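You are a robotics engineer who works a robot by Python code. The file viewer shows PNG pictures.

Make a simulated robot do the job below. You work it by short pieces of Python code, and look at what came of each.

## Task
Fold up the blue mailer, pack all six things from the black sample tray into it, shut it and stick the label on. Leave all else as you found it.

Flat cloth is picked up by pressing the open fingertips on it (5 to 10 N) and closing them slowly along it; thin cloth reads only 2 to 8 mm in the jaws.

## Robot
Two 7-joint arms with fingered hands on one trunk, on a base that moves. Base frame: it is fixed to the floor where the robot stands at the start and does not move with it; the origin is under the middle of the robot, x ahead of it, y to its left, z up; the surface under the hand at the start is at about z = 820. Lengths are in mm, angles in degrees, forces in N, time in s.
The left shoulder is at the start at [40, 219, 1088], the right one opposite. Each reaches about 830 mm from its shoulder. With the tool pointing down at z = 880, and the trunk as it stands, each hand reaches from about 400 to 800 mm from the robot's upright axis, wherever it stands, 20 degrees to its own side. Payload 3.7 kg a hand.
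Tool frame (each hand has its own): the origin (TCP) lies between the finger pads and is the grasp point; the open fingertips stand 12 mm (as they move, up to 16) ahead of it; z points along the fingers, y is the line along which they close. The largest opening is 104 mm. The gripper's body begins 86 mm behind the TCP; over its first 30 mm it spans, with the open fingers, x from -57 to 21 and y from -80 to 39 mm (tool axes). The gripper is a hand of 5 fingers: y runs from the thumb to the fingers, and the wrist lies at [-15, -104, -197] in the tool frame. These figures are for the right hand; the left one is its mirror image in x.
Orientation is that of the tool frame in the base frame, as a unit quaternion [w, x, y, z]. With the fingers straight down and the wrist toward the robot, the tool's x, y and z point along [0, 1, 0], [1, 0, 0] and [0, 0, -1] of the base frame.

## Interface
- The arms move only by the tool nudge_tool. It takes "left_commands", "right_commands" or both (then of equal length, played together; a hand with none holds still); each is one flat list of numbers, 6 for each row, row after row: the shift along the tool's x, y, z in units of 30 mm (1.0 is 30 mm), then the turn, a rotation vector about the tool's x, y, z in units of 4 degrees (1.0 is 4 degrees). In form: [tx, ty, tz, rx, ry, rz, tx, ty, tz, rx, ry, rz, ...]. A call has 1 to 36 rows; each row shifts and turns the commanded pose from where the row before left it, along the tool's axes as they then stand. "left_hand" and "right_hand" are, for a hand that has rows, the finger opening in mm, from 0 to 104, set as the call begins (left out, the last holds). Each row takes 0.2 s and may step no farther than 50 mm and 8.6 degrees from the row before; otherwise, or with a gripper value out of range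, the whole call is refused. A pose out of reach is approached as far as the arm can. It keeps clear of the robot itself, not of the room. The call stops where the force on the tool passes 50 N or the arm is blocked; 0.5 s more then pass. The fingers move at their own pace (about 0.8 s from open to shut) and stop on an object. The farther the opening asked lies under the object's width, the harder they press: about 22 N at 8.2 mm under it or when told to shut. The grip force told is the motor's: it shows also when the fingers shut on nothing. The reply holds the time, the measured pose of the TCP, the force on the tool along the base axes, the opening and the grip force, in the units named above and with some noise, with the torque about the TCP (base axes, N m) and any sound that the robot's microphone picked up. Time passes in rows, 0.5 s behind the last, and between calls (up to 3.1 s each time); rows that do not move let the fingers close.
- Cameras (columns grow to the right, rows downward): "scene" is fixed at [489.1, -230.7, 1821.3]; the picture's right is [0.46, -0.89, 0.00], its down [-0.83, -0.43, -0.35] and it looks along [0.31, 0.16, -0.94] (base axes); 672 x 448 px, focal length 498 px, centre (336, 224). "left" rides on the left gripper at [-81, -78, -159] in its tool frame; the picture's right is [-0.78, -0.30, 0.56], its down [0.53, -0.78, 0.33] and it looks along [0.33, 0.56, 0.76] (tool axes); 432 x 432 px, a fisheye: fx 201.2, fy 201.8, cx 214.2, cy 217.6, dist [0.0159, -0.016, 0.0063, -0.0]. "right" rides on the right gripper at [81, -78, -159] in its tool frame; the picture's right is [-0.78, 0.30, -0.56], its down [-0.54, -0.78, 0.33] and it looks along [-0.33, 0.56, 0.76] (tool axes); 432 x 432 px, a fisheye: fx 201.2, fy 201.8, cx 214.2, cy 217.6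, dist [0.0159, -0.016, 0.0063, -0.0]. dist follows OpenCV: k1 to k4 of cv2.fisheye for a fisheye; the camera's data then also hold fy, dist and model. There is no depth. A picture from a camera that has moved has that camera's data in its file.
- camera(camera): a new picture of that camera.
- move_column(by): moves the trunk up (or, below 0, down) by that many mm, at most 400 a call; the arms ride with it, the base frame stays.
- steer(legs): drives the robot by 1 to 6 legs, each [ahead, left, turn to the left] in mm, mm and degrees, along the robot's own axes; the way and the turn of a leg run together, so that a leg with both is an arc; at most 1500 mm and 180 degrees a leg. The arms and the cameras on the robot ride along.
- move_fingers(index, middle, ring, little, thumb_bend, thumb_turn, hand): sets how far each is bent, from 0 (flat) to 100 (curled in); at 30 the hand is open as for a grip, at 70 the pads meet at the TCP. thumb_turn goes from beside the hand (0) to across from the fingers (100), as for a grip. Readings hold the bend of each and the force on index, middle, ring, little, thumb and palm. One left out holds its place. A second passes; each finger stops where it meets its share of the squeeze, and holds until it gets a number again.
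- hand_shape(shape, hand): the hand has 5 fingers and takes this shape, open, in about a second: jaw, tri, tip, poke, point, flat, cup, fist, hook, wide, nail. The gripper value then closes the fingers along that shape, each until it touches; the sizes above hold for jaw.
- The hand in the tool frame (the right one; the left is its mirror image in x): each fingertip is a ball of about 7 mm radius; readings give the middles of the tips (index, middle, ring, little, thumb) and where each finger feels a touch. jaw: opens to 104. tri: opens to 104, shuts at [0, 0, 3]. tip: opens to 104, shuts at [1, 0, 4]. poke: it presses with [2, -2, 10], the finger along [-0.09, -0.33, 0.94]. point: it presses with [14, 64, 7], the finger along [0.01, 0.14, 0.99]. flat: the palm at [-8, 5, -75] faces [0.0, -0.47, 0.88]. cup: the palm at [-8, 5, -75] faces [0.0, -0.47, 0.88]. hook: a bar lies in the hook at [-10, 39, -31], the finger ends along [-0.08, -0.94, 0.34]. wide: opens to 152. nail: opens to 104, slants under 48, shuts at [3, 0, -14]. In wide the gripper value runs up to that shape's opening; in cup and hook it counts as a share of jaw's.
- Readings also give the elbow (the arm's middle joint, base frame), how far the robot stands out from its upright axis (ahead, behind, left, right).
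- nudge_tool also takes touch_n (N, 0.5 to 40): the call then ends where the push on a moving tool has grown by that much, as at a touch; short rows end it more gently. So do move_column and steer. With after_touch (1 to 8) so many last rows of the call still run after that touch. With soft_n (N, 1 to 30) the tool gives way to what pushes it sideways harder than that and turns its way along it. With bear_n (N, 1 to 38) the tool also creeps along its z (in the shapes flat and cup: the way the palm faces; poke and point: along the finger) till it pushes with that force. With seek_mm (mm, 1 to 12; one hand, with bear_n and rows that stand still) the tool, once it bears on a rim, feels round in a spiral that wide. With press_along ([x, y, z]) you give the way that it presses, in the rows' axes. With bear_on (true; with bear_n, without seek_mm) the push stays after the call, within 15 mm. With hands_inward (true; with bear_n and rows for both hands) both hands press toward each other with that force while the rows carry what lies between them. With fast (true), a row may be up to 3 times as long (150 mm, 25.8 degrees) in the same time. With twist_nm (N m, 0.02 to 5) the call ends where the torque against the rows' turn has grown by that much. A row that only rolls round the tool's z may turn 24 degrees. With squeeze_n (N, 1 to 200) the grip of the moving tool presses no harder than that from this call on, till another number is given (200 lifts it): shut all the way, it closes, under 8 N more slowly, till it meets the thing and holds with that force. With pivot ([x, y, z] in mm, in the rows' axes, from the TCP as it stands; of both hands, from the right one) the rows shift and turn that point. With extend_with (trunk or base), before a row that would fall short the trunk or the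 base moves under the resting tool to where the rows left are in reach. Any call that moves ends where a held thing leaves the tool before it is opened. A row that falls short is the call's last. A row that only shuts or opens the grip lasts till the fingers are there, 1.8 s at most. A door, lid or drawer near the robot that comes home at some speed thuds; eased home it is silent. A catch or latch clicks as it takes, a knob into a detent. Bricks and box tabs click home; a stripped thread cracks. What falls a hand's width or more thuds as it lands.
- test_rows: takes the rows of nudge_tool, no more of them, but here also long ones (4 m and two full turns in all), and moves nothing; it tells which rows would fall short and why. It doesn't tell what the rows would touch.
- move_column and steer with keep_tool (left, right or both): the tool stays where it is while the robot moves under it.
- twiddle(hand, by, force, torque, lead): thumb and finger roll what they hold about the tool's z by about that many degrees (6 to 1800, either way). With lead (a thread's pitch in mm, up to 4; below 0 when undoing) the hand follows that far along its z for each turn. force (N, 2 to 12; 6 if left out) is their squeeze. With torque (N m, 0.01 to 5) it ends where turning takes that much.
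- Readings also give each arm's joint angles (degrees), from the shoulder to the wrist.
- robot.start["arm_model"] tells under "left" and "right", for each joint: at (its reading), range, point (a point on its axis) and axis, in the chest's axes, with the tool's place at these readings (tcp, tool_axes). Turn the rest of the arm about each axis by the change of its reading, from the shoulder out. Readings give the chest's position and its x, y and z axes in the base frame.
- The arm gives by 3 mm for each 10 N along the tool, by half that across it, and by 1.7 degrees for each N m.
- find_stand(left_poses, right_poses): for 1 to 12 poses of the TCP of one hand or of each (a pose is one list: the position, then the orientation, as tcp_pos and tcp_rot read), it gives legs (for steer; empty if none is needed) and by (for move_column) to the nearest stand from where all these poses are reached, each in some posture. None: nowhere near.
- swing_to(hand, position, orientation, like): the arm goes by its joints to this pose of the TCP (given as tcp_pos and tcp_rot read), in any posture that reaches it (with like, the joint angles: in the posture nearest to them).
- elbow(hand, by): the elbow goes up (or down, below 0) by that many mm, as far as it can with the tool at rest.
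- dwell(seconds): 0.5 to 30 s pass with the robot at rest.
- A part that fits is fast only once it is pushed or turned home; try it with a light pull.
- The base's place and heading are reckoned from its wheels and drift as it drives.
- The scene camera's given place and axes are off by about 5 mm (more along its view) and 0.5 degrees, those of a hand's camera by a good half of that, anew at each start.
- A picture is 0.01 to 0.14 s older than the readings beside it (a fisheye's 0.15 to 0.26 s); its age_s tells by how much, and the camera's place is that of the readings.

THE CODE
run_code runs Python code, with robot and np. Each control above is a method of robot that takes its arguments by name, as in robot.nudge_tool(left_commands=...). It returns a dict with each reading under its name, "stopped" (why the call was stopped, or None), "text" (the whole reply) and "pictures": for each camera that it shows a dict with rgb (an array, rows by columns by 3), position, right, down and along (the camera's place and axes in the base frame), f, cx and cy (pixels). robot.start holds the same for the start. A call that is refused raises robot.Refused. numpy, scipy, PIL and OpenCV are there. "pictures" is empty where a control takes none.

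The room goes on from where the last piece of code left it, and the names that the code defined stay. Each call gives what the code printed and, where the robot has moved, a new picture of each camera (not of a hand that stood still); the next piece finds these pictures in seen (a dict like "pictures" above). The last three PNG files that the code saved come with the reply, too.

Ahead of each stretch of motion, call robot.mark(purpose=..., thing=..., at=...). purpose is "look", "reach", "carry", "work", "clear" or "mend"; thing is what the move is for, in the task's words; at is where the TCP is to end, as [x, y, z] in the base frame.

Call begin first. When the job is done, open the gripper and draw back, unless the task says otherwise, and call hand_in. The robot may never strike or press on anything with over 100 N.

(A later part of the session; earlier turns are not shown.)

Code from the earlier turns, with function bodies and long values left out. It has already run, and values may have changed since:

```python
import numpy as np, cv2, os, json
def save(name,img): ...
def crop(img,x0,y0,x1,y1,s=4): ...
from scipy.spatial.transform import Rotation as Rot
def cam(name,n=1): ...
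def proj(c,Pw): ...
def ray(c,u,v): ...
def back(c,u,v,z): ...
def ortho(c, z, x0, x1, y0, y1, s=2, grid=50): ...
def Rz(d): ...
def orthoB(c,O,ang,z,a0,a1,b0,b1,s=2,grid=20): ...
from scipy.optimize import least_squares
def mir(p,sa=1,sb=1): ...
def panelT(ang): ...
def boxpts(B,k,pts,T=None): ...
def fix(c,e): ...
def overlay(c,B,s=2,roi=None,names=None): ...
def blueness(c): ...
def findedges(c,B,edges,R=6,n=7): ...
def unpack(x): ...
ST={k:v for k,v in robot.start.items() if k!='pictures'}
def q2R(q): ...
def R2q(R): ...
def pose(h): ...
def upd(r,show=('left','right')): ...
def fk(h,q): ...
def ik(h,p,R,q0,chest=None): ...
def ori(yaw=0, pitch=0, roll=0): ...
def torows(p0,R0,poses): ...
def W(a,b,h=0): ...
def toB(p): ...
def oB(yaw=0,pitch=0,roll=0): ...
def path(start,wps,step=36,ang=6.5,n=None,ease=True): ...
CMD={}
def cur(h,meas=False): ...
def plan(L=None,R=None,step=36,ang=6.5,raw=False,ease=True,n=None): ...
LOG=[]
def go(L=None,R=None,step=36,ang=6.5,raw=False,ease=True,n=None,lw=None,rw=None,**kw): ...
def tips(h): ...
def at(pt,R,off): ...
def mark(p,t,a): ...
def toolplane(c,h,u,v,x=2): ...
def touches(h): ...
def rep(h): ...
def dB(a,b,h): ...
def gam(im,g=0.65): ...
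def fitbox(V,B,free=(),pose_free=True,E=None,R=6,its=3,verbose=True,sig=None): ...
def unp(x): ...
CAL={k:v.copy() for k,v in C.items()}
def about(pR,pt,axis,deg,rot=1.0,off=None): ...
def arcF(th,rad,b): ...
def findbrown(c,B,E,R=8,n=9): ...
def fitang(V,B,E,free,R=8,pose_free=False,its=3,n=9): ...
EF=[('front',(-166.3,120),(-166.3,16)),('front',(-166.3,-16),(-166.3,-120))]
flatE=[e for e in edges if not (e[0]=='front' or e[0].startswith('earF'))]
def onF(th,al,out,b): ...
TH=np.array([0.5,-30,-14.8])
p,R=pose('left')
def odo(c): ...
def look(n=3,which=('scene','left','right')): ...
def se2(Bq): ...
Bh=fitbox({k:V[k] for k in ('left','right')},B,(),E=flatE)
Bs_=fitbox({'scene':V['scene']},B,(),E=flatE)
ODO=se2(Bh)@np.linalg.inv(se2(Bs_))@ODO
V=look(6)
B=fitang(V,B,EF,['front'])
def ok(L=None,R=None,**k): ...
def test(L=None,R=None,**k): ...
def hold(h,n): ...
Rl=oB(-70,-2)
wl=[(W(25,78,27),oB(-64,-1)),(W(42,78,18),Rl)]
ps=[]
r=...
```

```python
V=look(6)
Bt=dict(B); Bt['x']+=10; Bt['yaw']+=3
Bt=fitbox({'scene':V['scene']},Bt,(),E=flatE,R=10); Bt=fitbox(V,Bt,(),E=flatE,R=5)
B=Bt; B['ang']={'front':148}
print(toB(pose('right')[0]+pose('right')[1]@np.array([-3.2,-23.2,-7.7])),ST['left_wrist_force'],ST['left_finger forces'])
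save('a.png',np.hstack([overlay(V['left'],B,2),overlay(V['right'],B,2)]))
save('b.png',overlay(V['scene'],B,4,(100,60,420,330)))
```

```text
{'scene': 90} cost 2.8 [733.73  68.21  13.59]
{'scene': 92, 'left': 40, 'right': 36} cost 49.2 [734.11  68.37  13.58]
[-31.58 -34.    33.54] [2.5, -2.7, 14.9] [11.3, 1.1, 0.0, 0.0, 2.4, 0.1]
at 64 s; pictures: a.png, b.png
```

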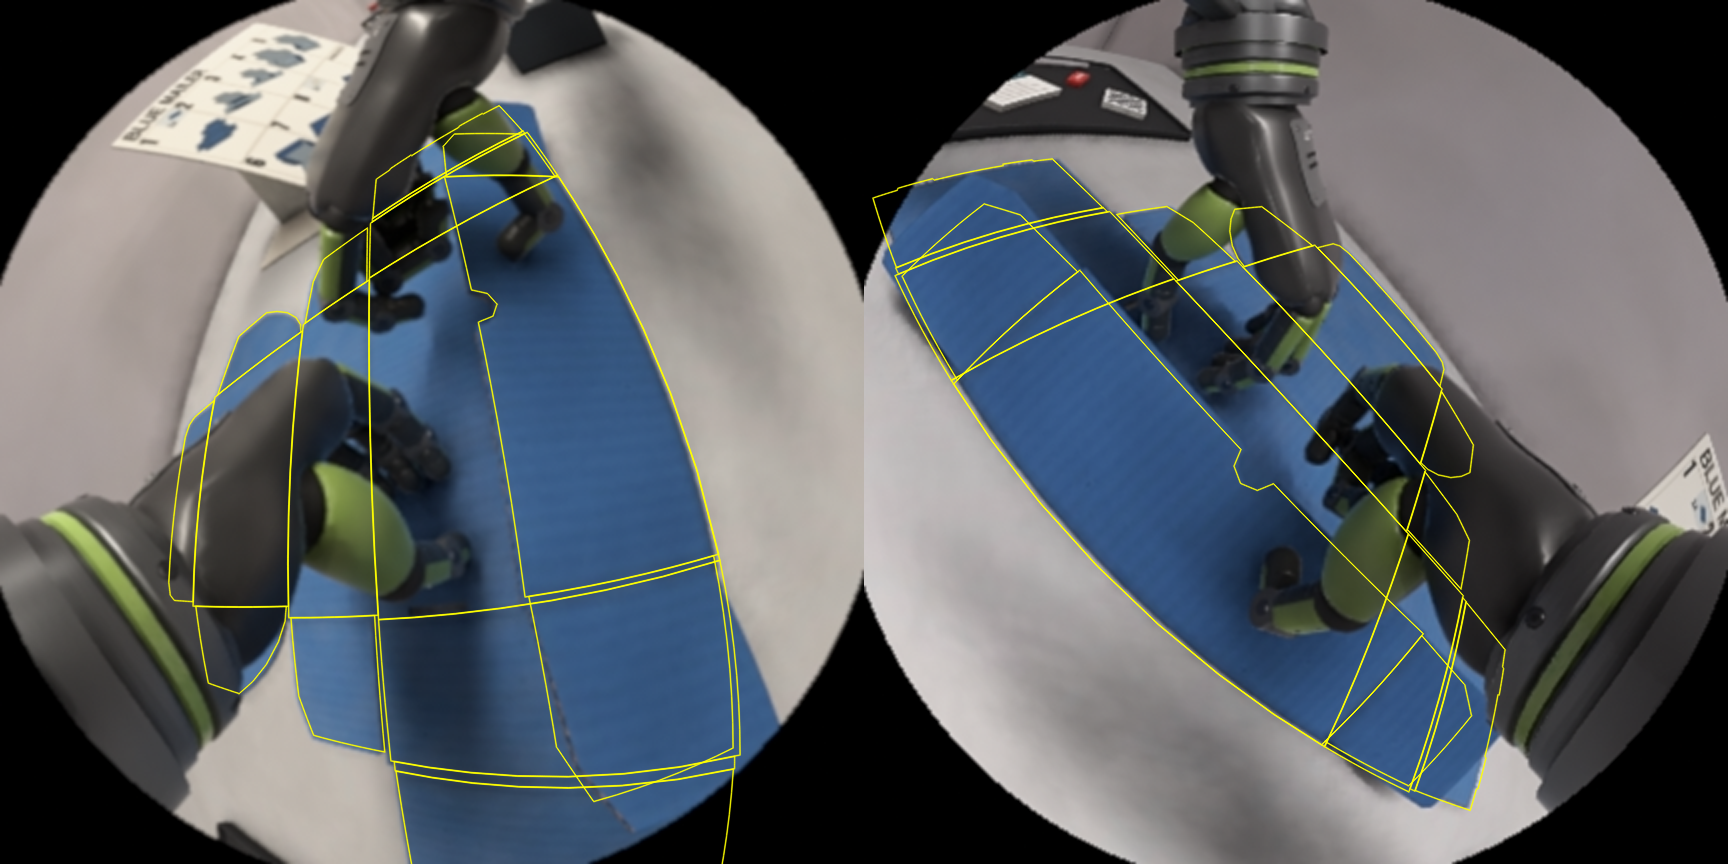

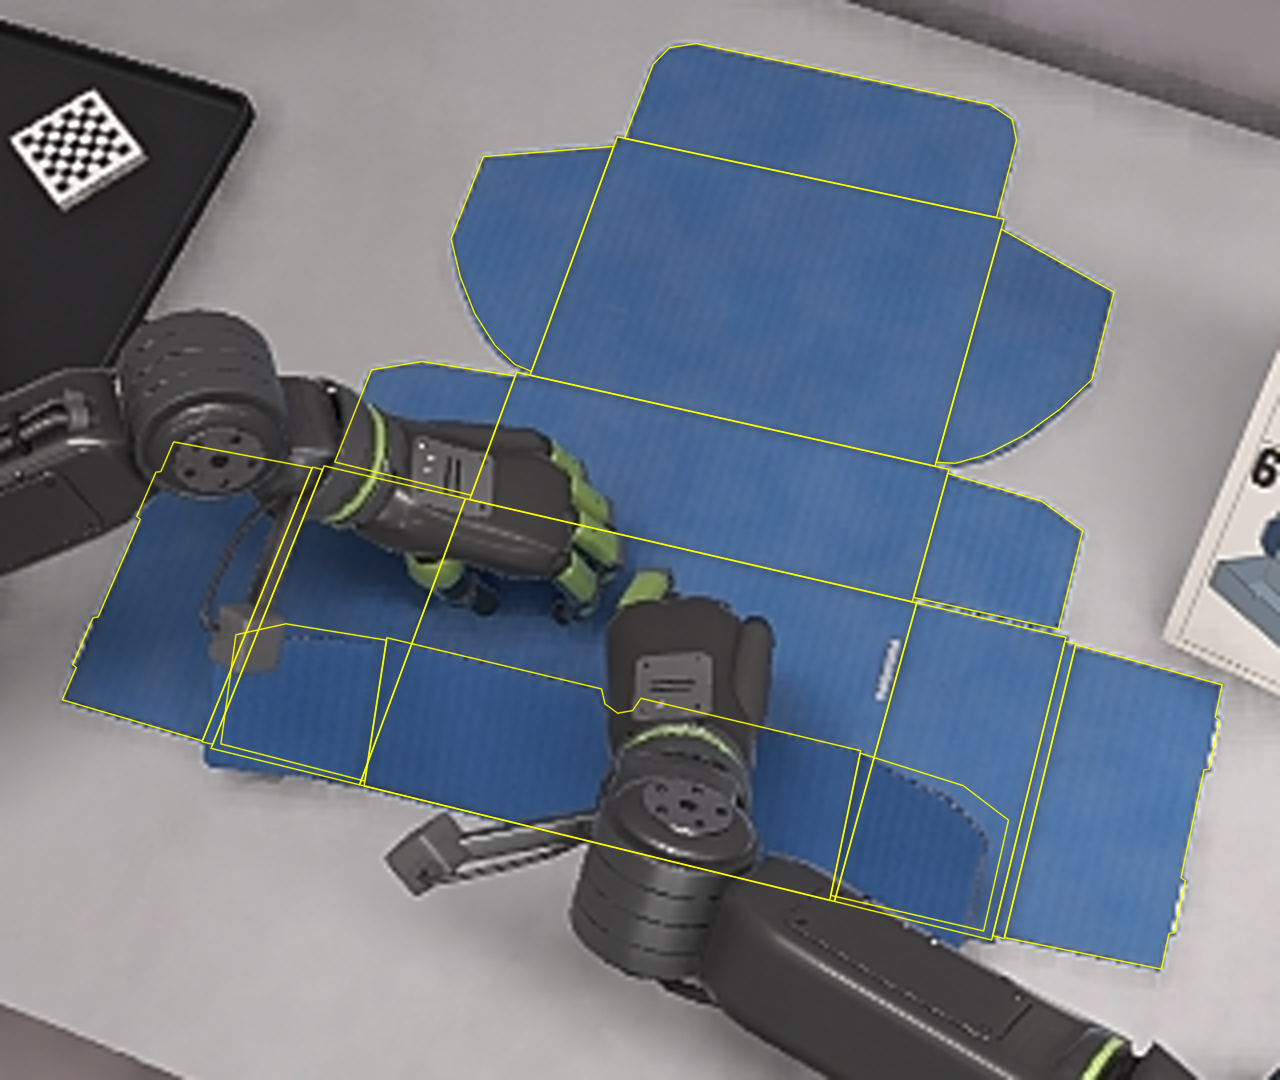

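```python
CMD['right']=ps[-1]
ps=[at(onF(th,64,10,-34),oB(18,np.interp(th,[68,138,170],[17,8,10])),TH) for th in [152,143,132,120,107,94,82,72,66]]
assert ok(R=ps,raw=True)
mark('clear','front wall of the blue mailer',ps[-1][0])
r=go(R=ps,raw=True); rep('right')
V=look(6); B=fitbox(V,B,(),E=flatE); B['ang']={'front':78}; B=fitang(V,B,EF,['front'],R=12)
EE={k:[(k,(s*165,126.5*t+4*t),(s*161,181*t)),(k,(s*160,184*t),(s*150,205*t)),(k,(s*145,207*t),(s*95,207*t))] for k,s,t in (('earFL',-1,1),('earFR',-1,-1),('earBL',1,1),('earBR',1,-1))}
B=fitang(V,B,EE['earFL']+EE['earFR'],['earFL','earFR'],R=10)
save('a.png',np.hstack([overlay(V['left'],B,2),overlay(V['right'],B,2)]))
```

```text
9 rows: every row is in reach
t 66.2 stopped: None | right joints allow a turn about the tool's z of: [310.0, -50.0]
  right pos [655.6, 25.2, 869.8] F [-0.5, 0.4, -0.1] M [0.0, -0.02, 0.03] w 44.0 ff [0.0, 0.1, 0.0, 0.0, 0.1, 0.0] gf 0.2
   right rows 9 box [-86.4 -23.5  46.9] err [ 0.8  0.9 -0.6] 0.4
  tips [[-64.0, -15.6, 68.9], [-118.4, -32.6, 53.0]] tool [0.7, 29.2, -14.2] [1.0, -30.0, -15.5]
{'scene': 93, 'left': 53, 'right': 25} cost 47.1 [736.83  70.41  14.41]
{'scene': 12, 'left': 9, 'right': 13} cost 12.3 {'front': 75.4}
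{'scene': 45, 'left': 3, 'right': 14} cost 23.4 {'earFL': -11.6, 'earFR': -3.2}
at 66 s; pictures: scene, right, left, a.png
```

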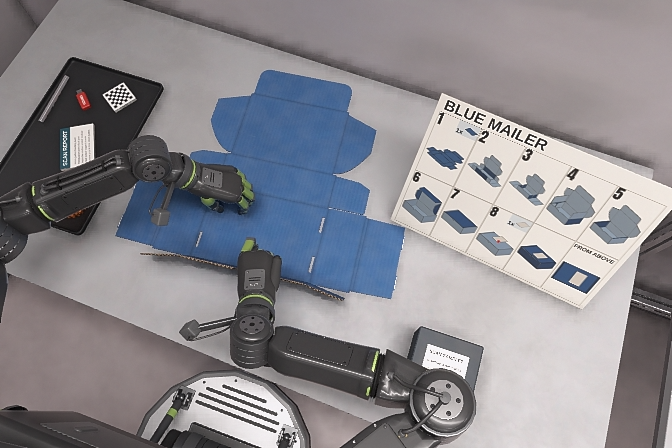

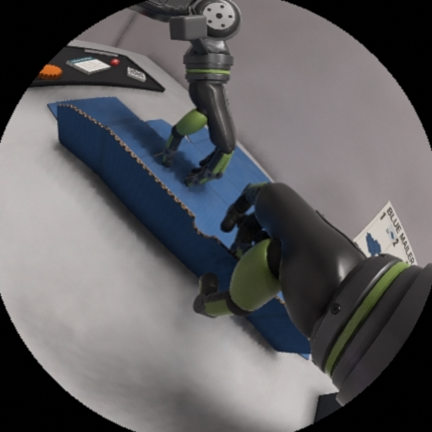

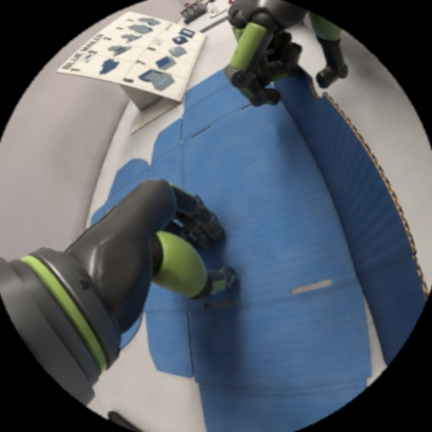

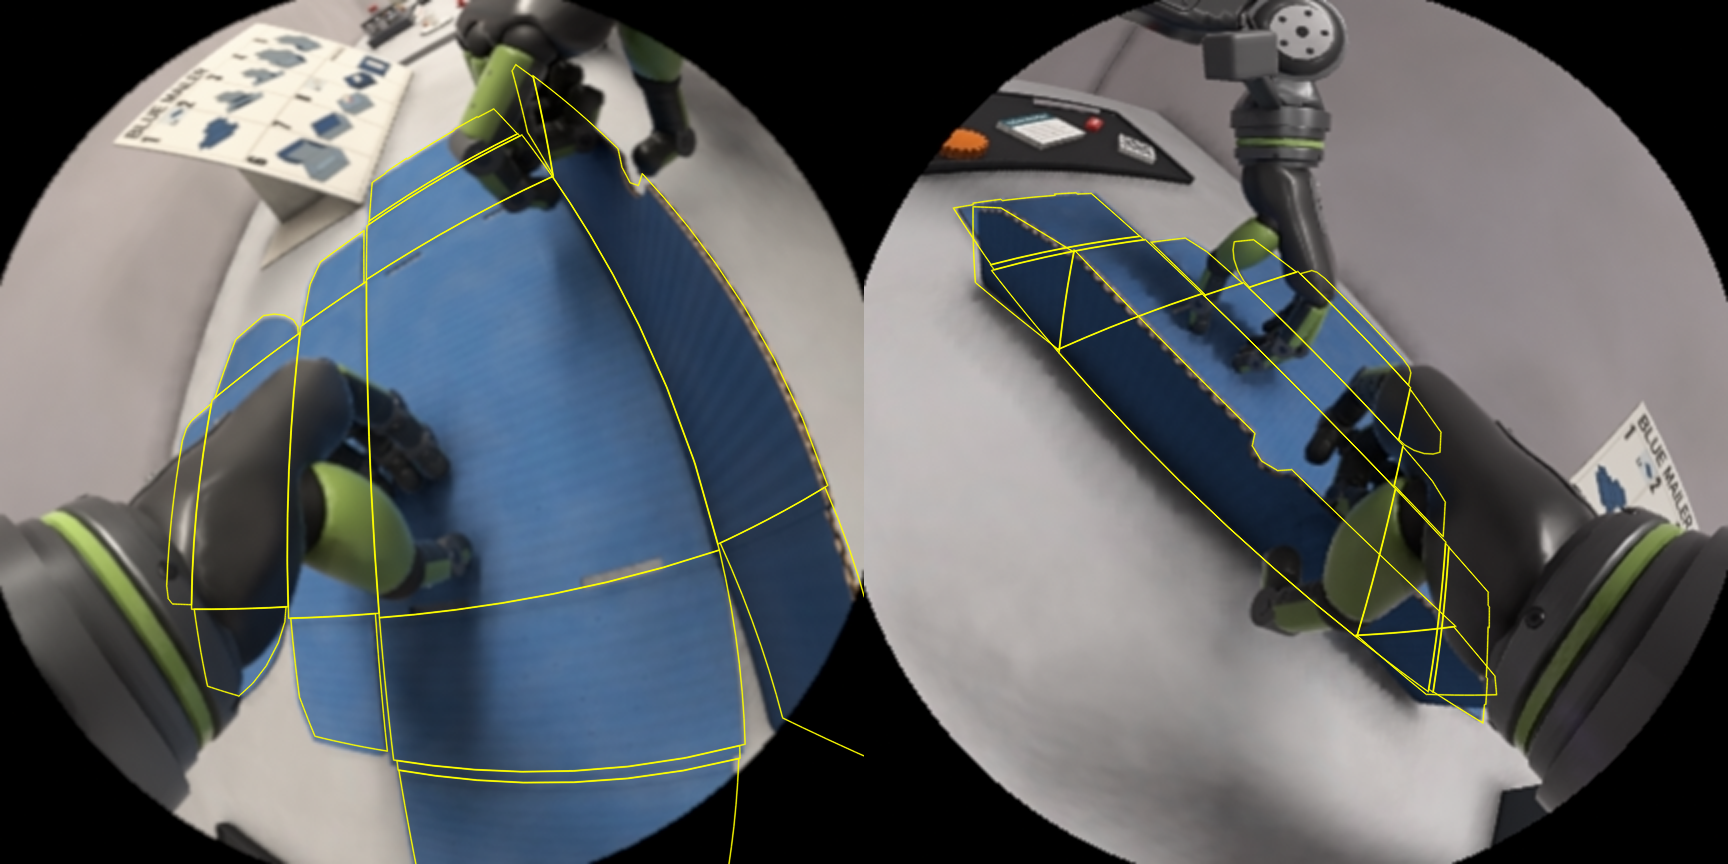

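```python
mark('carry','the blue mailer',W(-95,80,12))
hold('left',8)
Bt=dict(B); Bt['x'],Bt['y'],Bt['yaw']=616.,74.,8.0
def rigid(pR,M): return (M[:3,:3]@pR[0]+M[:3,3],M[:3,:3]@pR[1])
M=se2(Bt)@np.linalg.inv(se2(B)); CMD.clear()
wl=[rigid(pose('left'),M)]; wr=[rigid(pose('right'),M)]
assert ok(L=wl,R=wr,step=14)
mark('carry','the blue mailer',wl[0][0])
r=go(L=wl,R=wr,step=14); print(r['left_elbow'],r['right_elbow'],r['left_joint angles'],r['right_joint angles'])
V=look(6); B=fitbox({'scene':V['scene']},Bt,(),E=flatE,R=10); B=fitbox(V,B,(),E=flatE); B=fitang(V,B,EF,['front'])
save('a.png',np.hstack([overlay(V['left'],B,2),overlay(V['right'],B,2)]))
```

```text
t 67.3 stopped: None | left joints allow a turn about the tool's z of: [70.0, -190.0]
  left pos [751.3, 154.0, 835.8] F [-1.6, 0.7, 8.6] M [-0.25, -0.04, -0.05] w 29.2 ff [8.7, 0.3, 0.1, 0.0, 0.0, 0.1] gf 0.1
   left_touch: [[-10.1, 25.8, 12.1], [6.3, 21.6, 11.7], -, -, -]
    finger 0 box [31.6 50.1  0.2]
    finger 1 box [46.4 58.3  0.7]
11 rows: right hand would fall short: row 6, 7, 8, 9, 10, 11 (row 6: joint 4 at its end (1 is at the shoulder); short by 4.0 mm and 0.0 degrees; the last pose is in reach with the trunk moved by 100.0 mm; with extend_with the robot looks for a place from which the rows are in reach)
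Traceback (most recent call last):
  File "code32", line 8, in <module>
    assert ok(L=wl,R=wr,step=14)
           ~~^^^^^^^^^^^^^^^^^^^
AssertionError
at 67 s; pictures: scene
```

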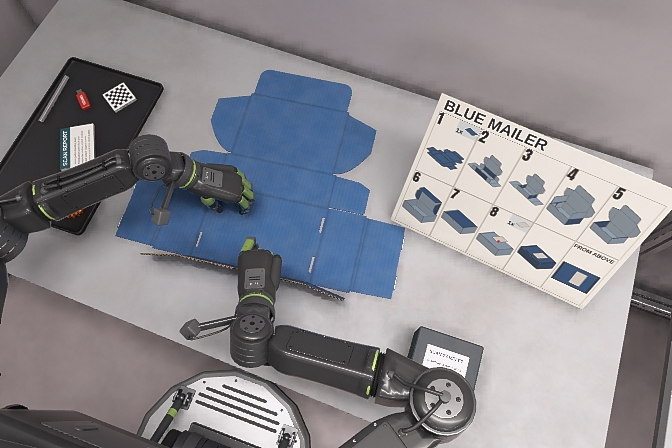

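```python
def oT(Bq,yaw=0,pitch=0,roll=0): return ori(yaw+Bq['yaw'],pitch,roll)
def WT(Bq,a,b,h=0): return Rz(Bq['yaw'])@np.array([a,b,h],float)+np.array([Bq['x'],Bq['y'],Bq['z']])
Bt['x'],Bt['y']=622.,75.
M=se2(Bt)@np.linalg.inv(se2(B))
pl_=rigid(pose('left'),M); pl_=at(pl_[0]+pl_[1]@np.array([-10,25,12.]),pl_[1]@Rot.from_euler('x',-2.0,degrees=True).as_matrix(),[-10,25,12.])
wl=[pl_]; wr=[(WT(Bt,-99,-5,51),oT(Bt,12,-6))]
print(ik('right',*wr[0],np.array(ST['right_joint angles'])))
if ok(L=wl,R=wr,step=14):
    r=go(L=wl,R=wr,step=14); print(r['left_elbow'],r['right_elbow'],r['left_joint angles'],r['right_joint angles'])
    V=look(6); B=fitbox({'scene':V['scene']},Bt,(),E=flatE,R=10); B=fitbox(V,B,(),E=flatE); B=fitang(V,B,EF,['front'])
    save('a.png',np.hstack([overlay(V['left'],B,2),overlay(V['right'],B,2)]))
```

```text
(array([  87.33,   16.56,  -89.  ,  134.94, -121.64,  100.3 ,  -76.43]), np.float64(0.006414105014065606), np.float64(0.0024801360288401507))
11 rows: every row is in reach
t 70.7 stopped: None | left joints allow a turn about the tool's z of: [160.0, -170.0] / right joints allow a turn about the tool's z of: [300.0, -70.0]
  left pos [646.9, 155.5, 834.4] F [2.4, -1.1, 8.0] M [0.12, 0.04, -0.01] w 30.2 ff [0.8, 0.0, 0.0, 0.0, 6.6, 0.1] gf 0.0
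  right pos [523.3, 55.4, 873.6] F [0.3, -0.1, 0.5] M [-0.04, -0.01, -0.01] w 44.0 ff [0.0, 0.0, 0.1, 0.1, 0.0, 0.1] gf 0.0
   left rows 11 box [-65.9 104.8  11.5] err [ 1.4 -1.3 -0.5] 0.6
   right rows 11 box [-210.5   38.6   50.7] err [-1.4 -0.9 -0.3] 0.5
[416.8, 473.4, 1016.5] [612.5, -230.1, 1081.7] [71.9, 46.4, -75.9, 108.2, 89.1, -58.7, -18.3] [90.0, 16.5, -90.3, 135.9, -120.3, 99.1, -74.5]
{'scene': 82} cost 5.5 [639.31  73.75  13.56]
{'scene': 83, 'left': 51, 'right': 54} cost 45.0 [639.49  74.11  13.56]
{'scene': 5, 'left': 7, 'right': 9} cost 10.4 {'front': 66.4}
at 71 s; pictures: scene, right, left, a.png
```

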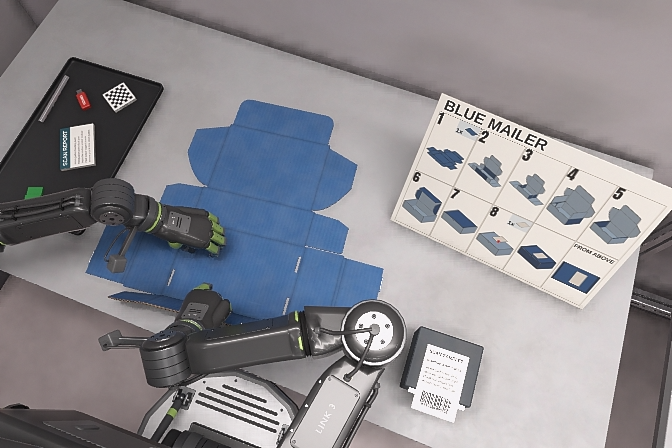

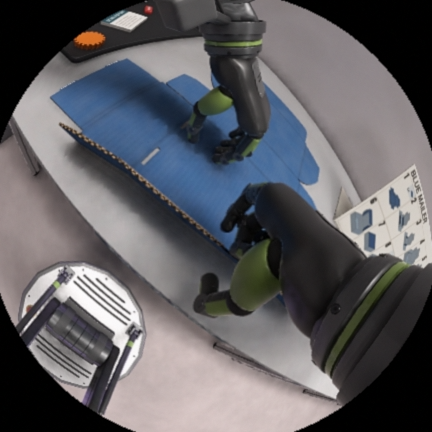

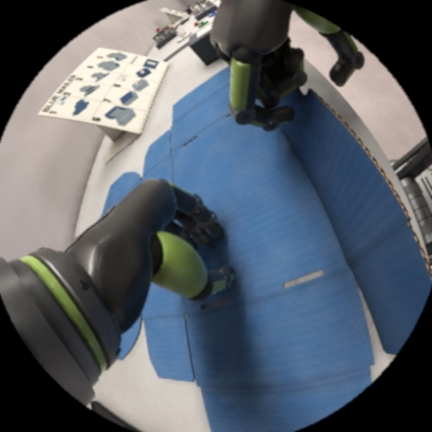

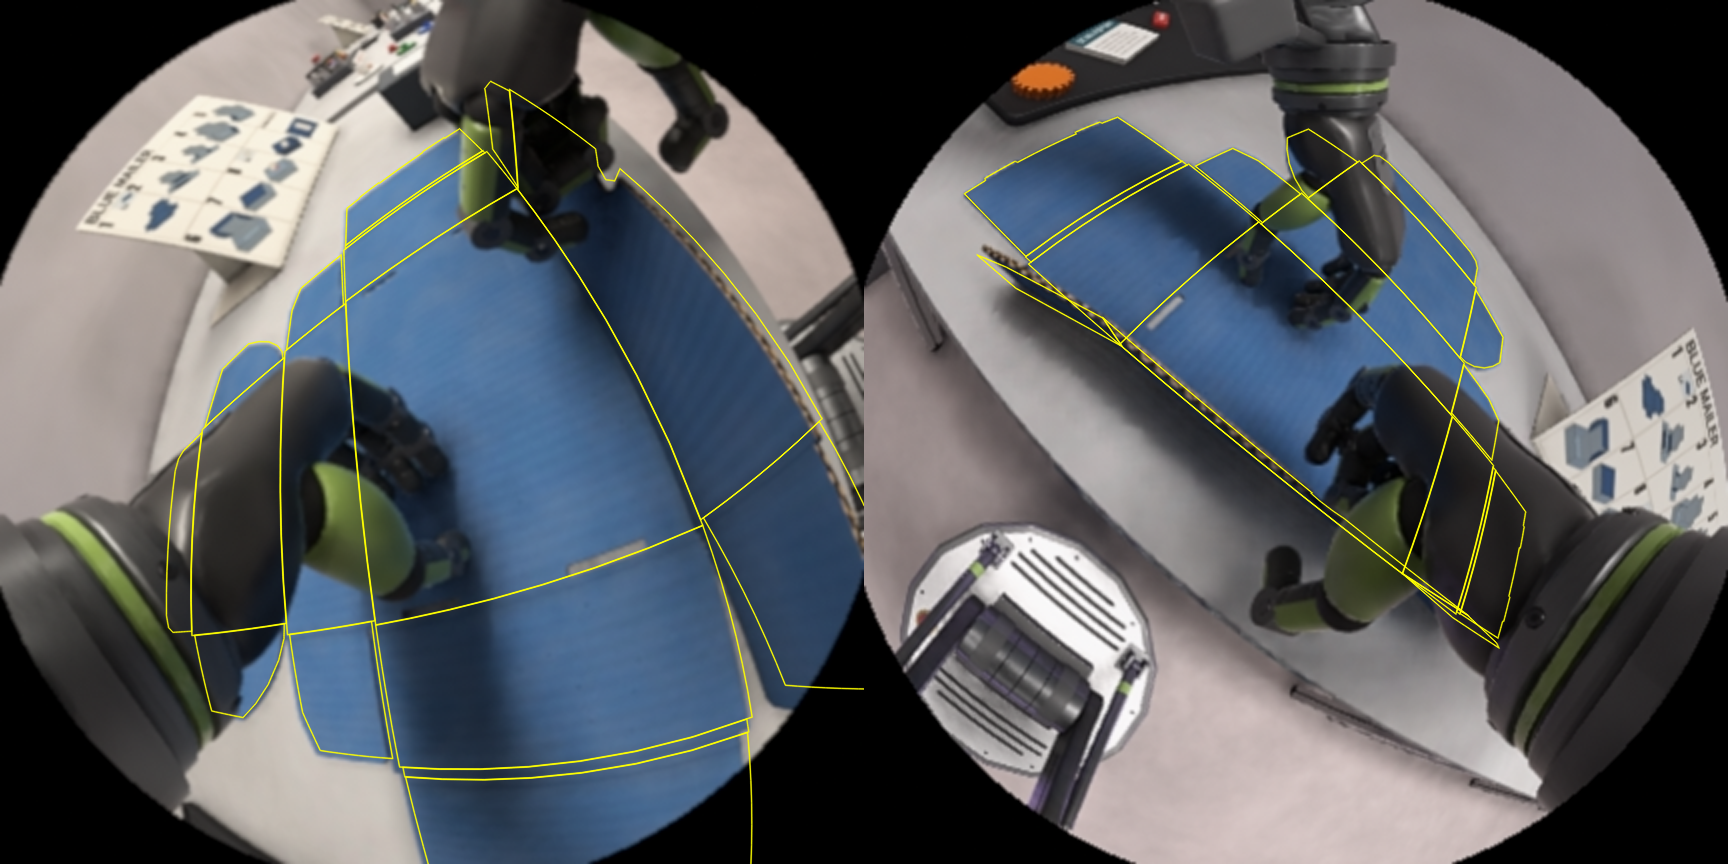

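```python
B['ang']['front']=72; B=fitang(V,B,[('front',(-166.3,120),(-166.3,16))],['front'],R=6,n=15)
CMD.pop('left',None); p,R=pose('left')
Rp=oB(-75,18); wl=[(p+dB(3,5,25),R),(W(120,200,60),oB(-73,10)),(W(190,330,25),Rp)]
wr=[(W(-112,0,51),oB(8,-5)),(W(-108,30,50),oB(8,-4)),(W(-102,85,48),oB(6,-3))]
print(toB(pose('right')[0]))
if ok(L=wl,R=wr):
    mark('reach','back wall of the blue mailer',wl[-1][0])
    r=go(L=wl,R=wr); print(r['left_elbow'],r['right_elbow'])
    r=upd(robot.hand_shape(shape='flat',hand='left'),('left',)); print(ST['left_fingertips']); print(np.round([toB(t) for t in tips('left')],1))
    V=look(6); B=fitbox(V,B,(),E=flatE); B=fitang(V,B,EF,['front']); rep('right')
    save('a.png',np.hstack([overlay(V['left'],B,2),overlay(V['right'],B,2)]))
```

```text
{'scene': 9, 'left': 12, 'right': 15} cost 17.5 {'front': 66.4}
[-117.34    9.05   50.68]
11 rows: every row is in reach
t 73.7 stopped: None | left joints allow a turn about the tool's z of: [10.0, -210.0] / right joints allow a turn about the tool's z of: [310.0, -70.0]
  left pos [748.1, 440.0, 844.5] F [0.8, 0.0, 0.3] M [0.01, -0.02, 0.01] w 29.7 ff [0.1, 0.0, 0.0, 0.1, 0.0, 0.1] gf 0.0
  right pos [518.8, 132.8, 870.9] F [-1.4, 0.7, -0.7] M [0.0, 0.03, -0.01] w 44.0 ff [0.0, 0.0, 0.0, 0.0, 0.1, 0.0] gf 0.1
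   left rows 11 box [191.3 330.2  21.6] err [ 1.3  0.5 -3.4] 0.6
   right rows 11 box [-103.6   85.3   48. ] err [-1.6 -0.  -0. ] 0.7
[415.3, 475.1, 1008.5] [605.5, -151.0, 1081.6]
t 74.6 stopped: None | 
  left pos [748.1, 439.9, 844.6] F [0.5, -0.2, 0.4] M [-0.02, 0.03, 0.01] w 95.9 ff [0.0, 0.0, 0.0, 0.1, 0.1, 0.1] gf 0.0
[[-10.9, 94.1, -22.2], [10.1, 103.4, -16.1], [32.3, 93.8, -19.6], [54.3, 73.2, -33.7], [-45.9, 53.2, -46.2]]
[[202.3 247.1  71.2]
 [225.4 242.2  68.1]
 [244.2 257.7  68.4]
 [259.4 286.5  75.6]
 [156.7 282.8  82. ]]
{'scene': 101, 'left': 77, 'right': 77} cost 89.2 [640.17  75.88  13.32]
{'scene': 2, 'left': 0, 'right': 5} cost 3.3 {'front': 67.0}
  tips [[-75.4, 87.5, 60.6], [-134.1, 80.7, 65.1]] tool [0.7, 29.2, -14.2] [1.0, -30.0, -15.5]
at 75 s; pictures: scene, right, left, a.png
```

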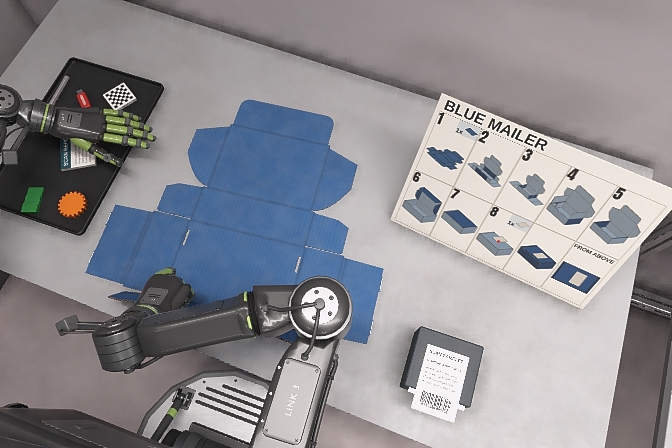

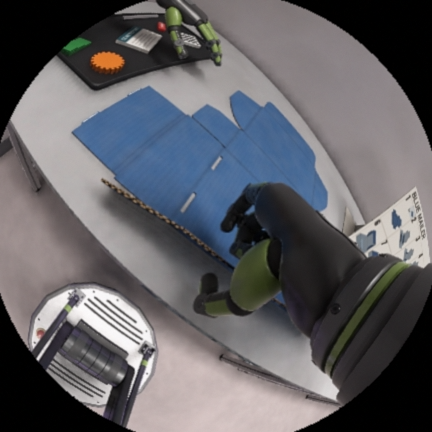

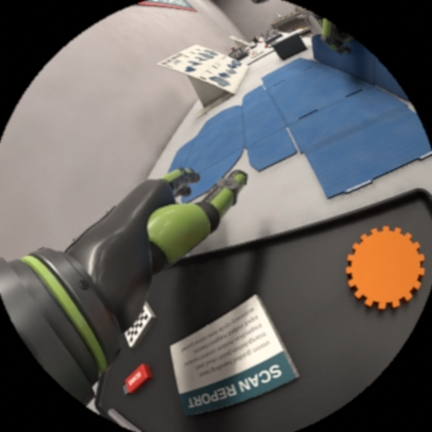

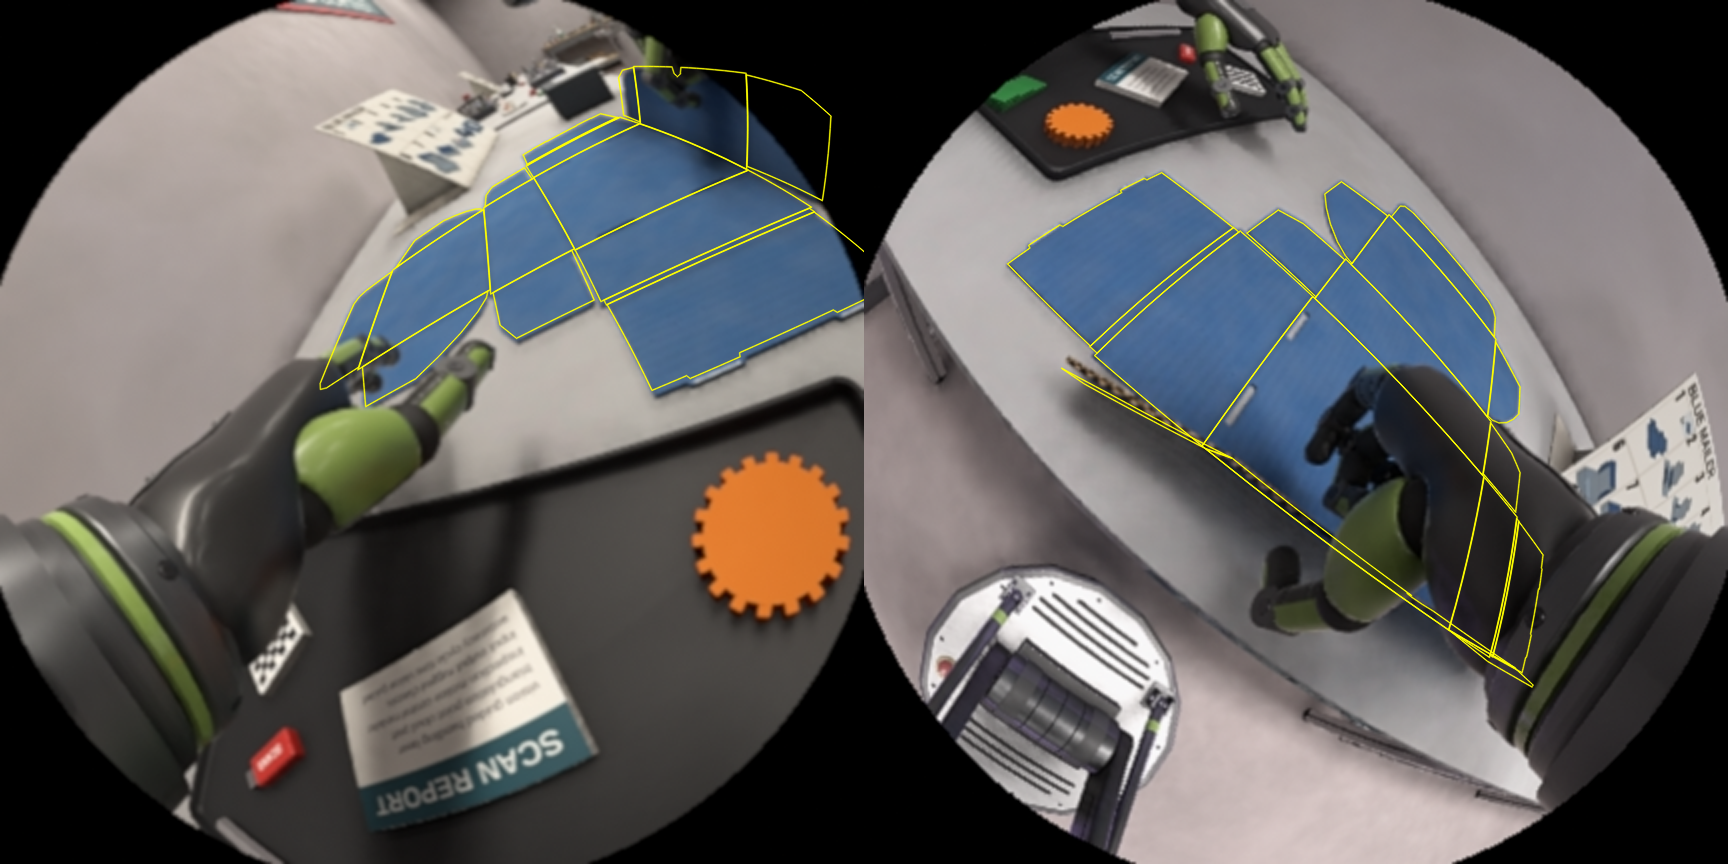

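```python
Vtray=look(10,('left','scene'))   # close view of the tray, kept for later
p,R=cur('right')
mark('work','the blue mailer',p+dB(8,-10,72))
r=go(R=[(p,R)]*5,raw=True,rw=0,squeeze_n=10); rep('right')
wr=[(p+dB(8,-10,72),R)]
assert ok(R=wr,step=12)
r=go(R=wr,step=12); rep('right')
V=look(4)
save('a.png',np.hstack([overlay(V['left'],B,2),overlay(V['right'],B,2)]))
```

```text
t 78.8 stopped: None | right joints allow a turn about the tool's z of: [310.0, -70.0]
  right pos [520.2, 132.3, 872.7] F [-0.1, -0.2, 2.5] M [0.01, -0.11, -0.13] w 1.7 ff [13.9, 0.0, 0.0, 0.0, 12.7, 0.0] gf 10.6
   right rows 5 box [-103.7   82.5   49.8] err [-0.2 -0.5  1.8] 0.4
  tips [[-100.5, 93.1, 64.0], [-116.9, 84.7, 65.5]] tool [10.1, 3.7, -14.4] [3.5, -13.6, -15.1]
   right_touch: [[11.6, -3.1, -8.2], -, -, -, [4.1, -8.1, -16.2]]
    finger 0 box [-107.7   93.8   58.1]
    finger 4 box [-111.5   85.9   66.3]
8 rows: every row is in reach
t 80.9 stopped: None | right joints allow a turn about the tool's z of: [330.0, -70.0]
  right pos [527.3, 122.9, 942.0] F [-0.3, 0.2, -0.5] M [-0.02, -0.01, -0.01] w 0.1 ff [7.9, 0.0, 0.0, 0.0, 7.8, 0.0] gf 10.0
   right rows 8 box [-99.   71.8 119.1] err [-3.2 -2.  -0.9] 0.4
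  tips [[-95.6, 79.8, 132.3], [-109.8, 74.7, 134.5]] tool [7.5, 3.6, -13.4] [4.1, -11.1, -14.9]
   right_touch: [[9.5, -3.0, -8.1], -, -, -, [5.3, -4.9, -14.8]]
    finger 0 box [-102.7   80.9  127.3]
    finger 4 box [-103.8   76.6  134.1]
at 81 s; pictures: scene, right, left, a.png
```

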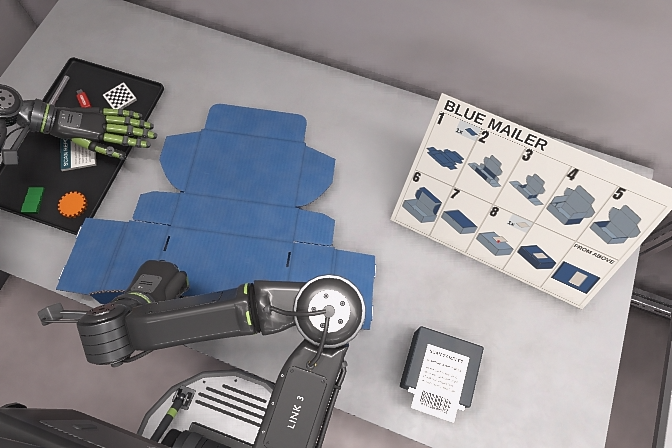

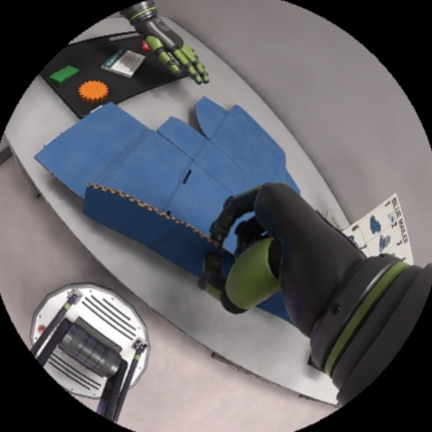

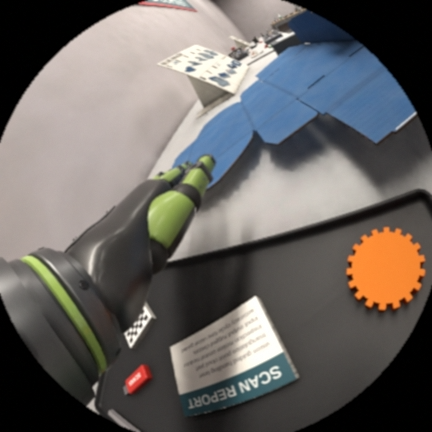

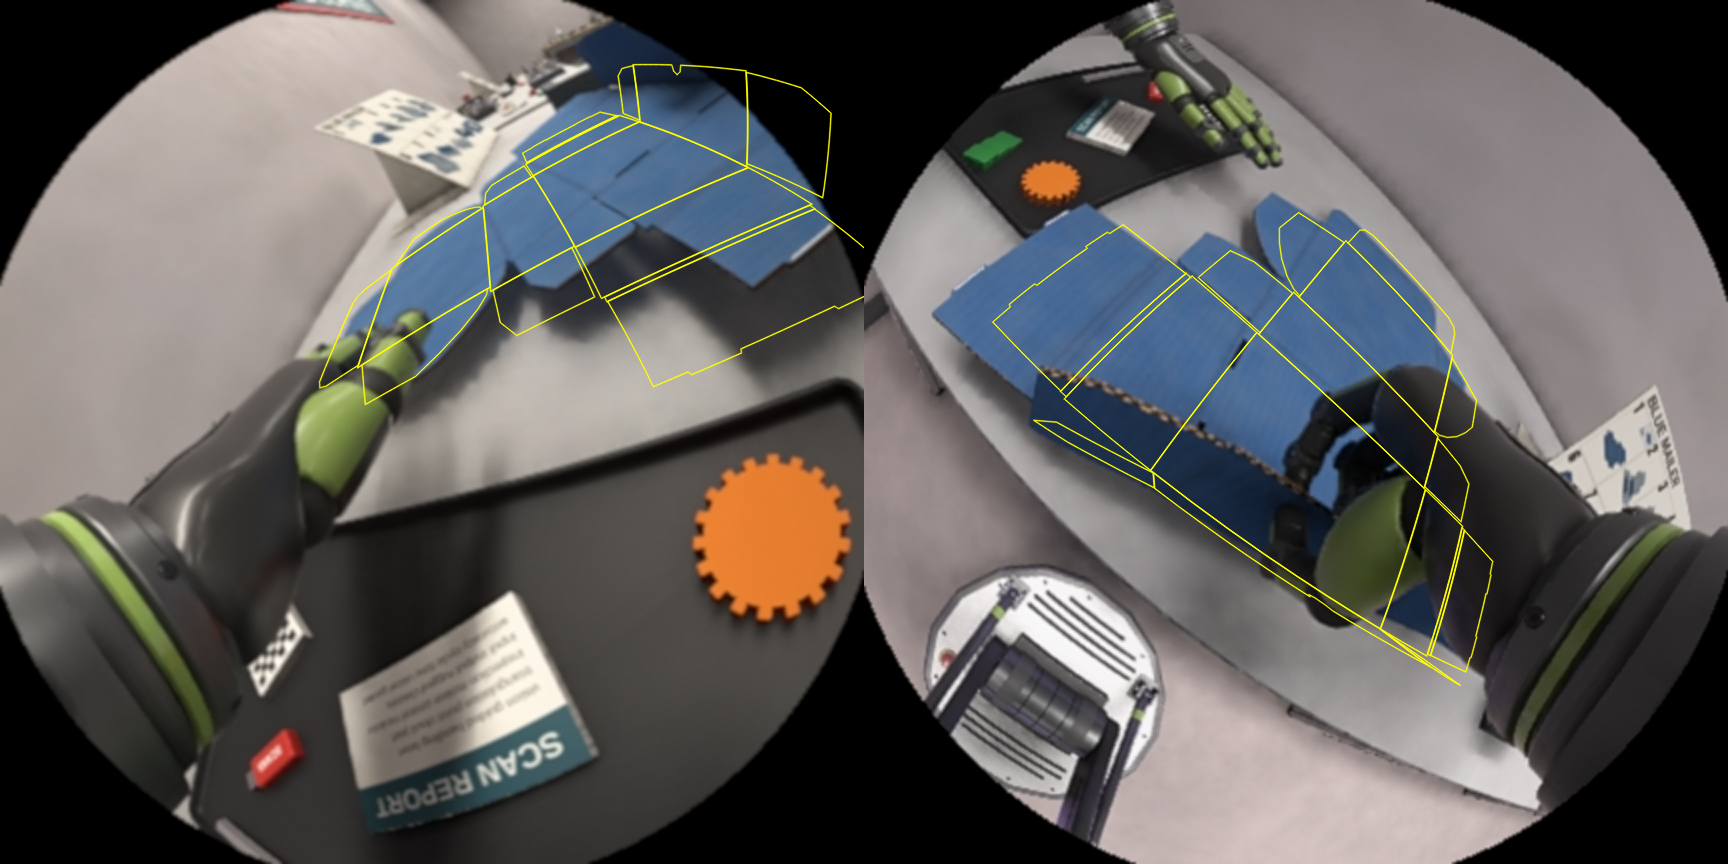

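```python
def boxpts(B,k,pts,T=None):
    T=T or panelT(B['ang']); pts=np.array(pts,float).reshape(-1,2)
    q=np.c_[pts,np.zeros(len(pts)),np.ones(len(pts))]@T[k].T
    R=Rz(B['yaw'])
    if 'tilt' in B: R=R@Rot.from_rotvec(np.radians([B['tilt'][0],B['tilt'][1],0])).as_matrix()
    return (q[:,:3]*B['s'])@R.T+np.array([B['x'],B['y'],B['z']+(B['tilt'][2] if 'tilt' in B else 0)])
def tri(obs):
    A=np.zeros((3,3)); b=np.zeros(3)
    for c,u,v in obs:
        d=ray(c,u,v); Pm=np.eye(3)-np.outer(d,d); A+=Pm; b+=Pm@c['position']
    x=np.linalg.solve(A,b); return x,[float(np.round(np.linalg.norm(proj(c,x)-[u,v]),1)) for c,u,v in obs]
def fit6(V,B,E,free=(),R=8,its=4):
    def mk(x):
        Bq=dict(B); Bq['ang']=dict(B['ang']); Bq['x'],Bq['y'],Bq['yaw']=x[:3]; Bq['tilt']=x[3:6]
        for i,k in enumerate(free): Bq['ang'][k]=float(x[6+i])
        return Bq
    x0=np.r_[B['x'],B['y'],B['yaw'],B.get('tilt',np.zeros(3)),[B['ang'].get(k,0) for k in free]]; x=x0.copy()
    for it in range(its):
        obs={k:findedges(c,mk(x),E,R if it<2 else 4) for k,c in V.items()}
        def res(x):
            Bq=mk(x); T=panelT(Bq['ang']); r=[]
            for k,c in V.items():
                for o in obs[k]: r.append((proj(c,boxpts(Bq,o[0],[o[1]],T))[0]-o[2])@o[3]/1.0)
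            return np.r_[r,(x-x0)/15]
        so=least_squares(res,x,loss='soft_l1'); x=so.x
    print({k:len(v) for k,v in obs.items()},'cost',round(so.cost,1),np.round(x,1)); return mk(x)
Bq=dict(B); Bq['ang']={'front':70}; Bq['yaw']=19.5; Bq['x']=632; Bq['y']=82; Bq['tilt']=np.array([6.,7.,48.])
Bq=fit6(V,Bq,flatE,R=12); Bq=fit6(V,Bq,flatE,('back','lid'),R=5)
print(np.round([toB(q) for q in boxpts(Bq,'wingL',[(198,162),(219,178),(242,191.5),(300,191.5),(230,130)])],1), toB(boxpts(Bq,'earBL',[(149,207)])[0]), toB(boxpts(Bq,'inL',[(79,299)])[0]))
print(ST['left_fingertips']); print(np.round([toB(t) for t in tips('left')],1))
save('a.png',np.hstack([overlay(V['left'],Bq,2),overlay(V['right'],Bq,2)])); save('b.png',overlay(V['scene'],Bq,3,(0,60,400,360)))
```

```text
{'scene': 96, 'left': 37, 'right': 56} cost 71.3 [620.   77.7  20.9   3.7   5.5  43. ]
{'scene': 97, 'left': 36, 'right': 55} cost 55.4 [620.5  77.3  21.2   3.7   8.7  46.4   0.8   4. ]
[[151.1 190.3  30.9]
 [169.4 208.6  30.6]
 [190.  224.8  29.9]
 [246.3 232.5  26. ]
 [186.3 163.4  26.8]] [ 97.86 227.4   38.33] [ 18.6  307.24  53.68]
[[-11.9, 96.7, -25.0], [10.1, 104.9, -20.4], [32.7, 98.0, -24.0], [55.9, 74.8, -36.1], [-41.2, 56.2, -46.6]]
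[[199.6 243.8  74.6]
 [223.2 240.6  72.5]
 [243.1 253.8  73.8]
 [258.8 284.7  78.2]
 [159.7 279.8  83.1]]
at 81 s; pictures: a.png, b.png
```

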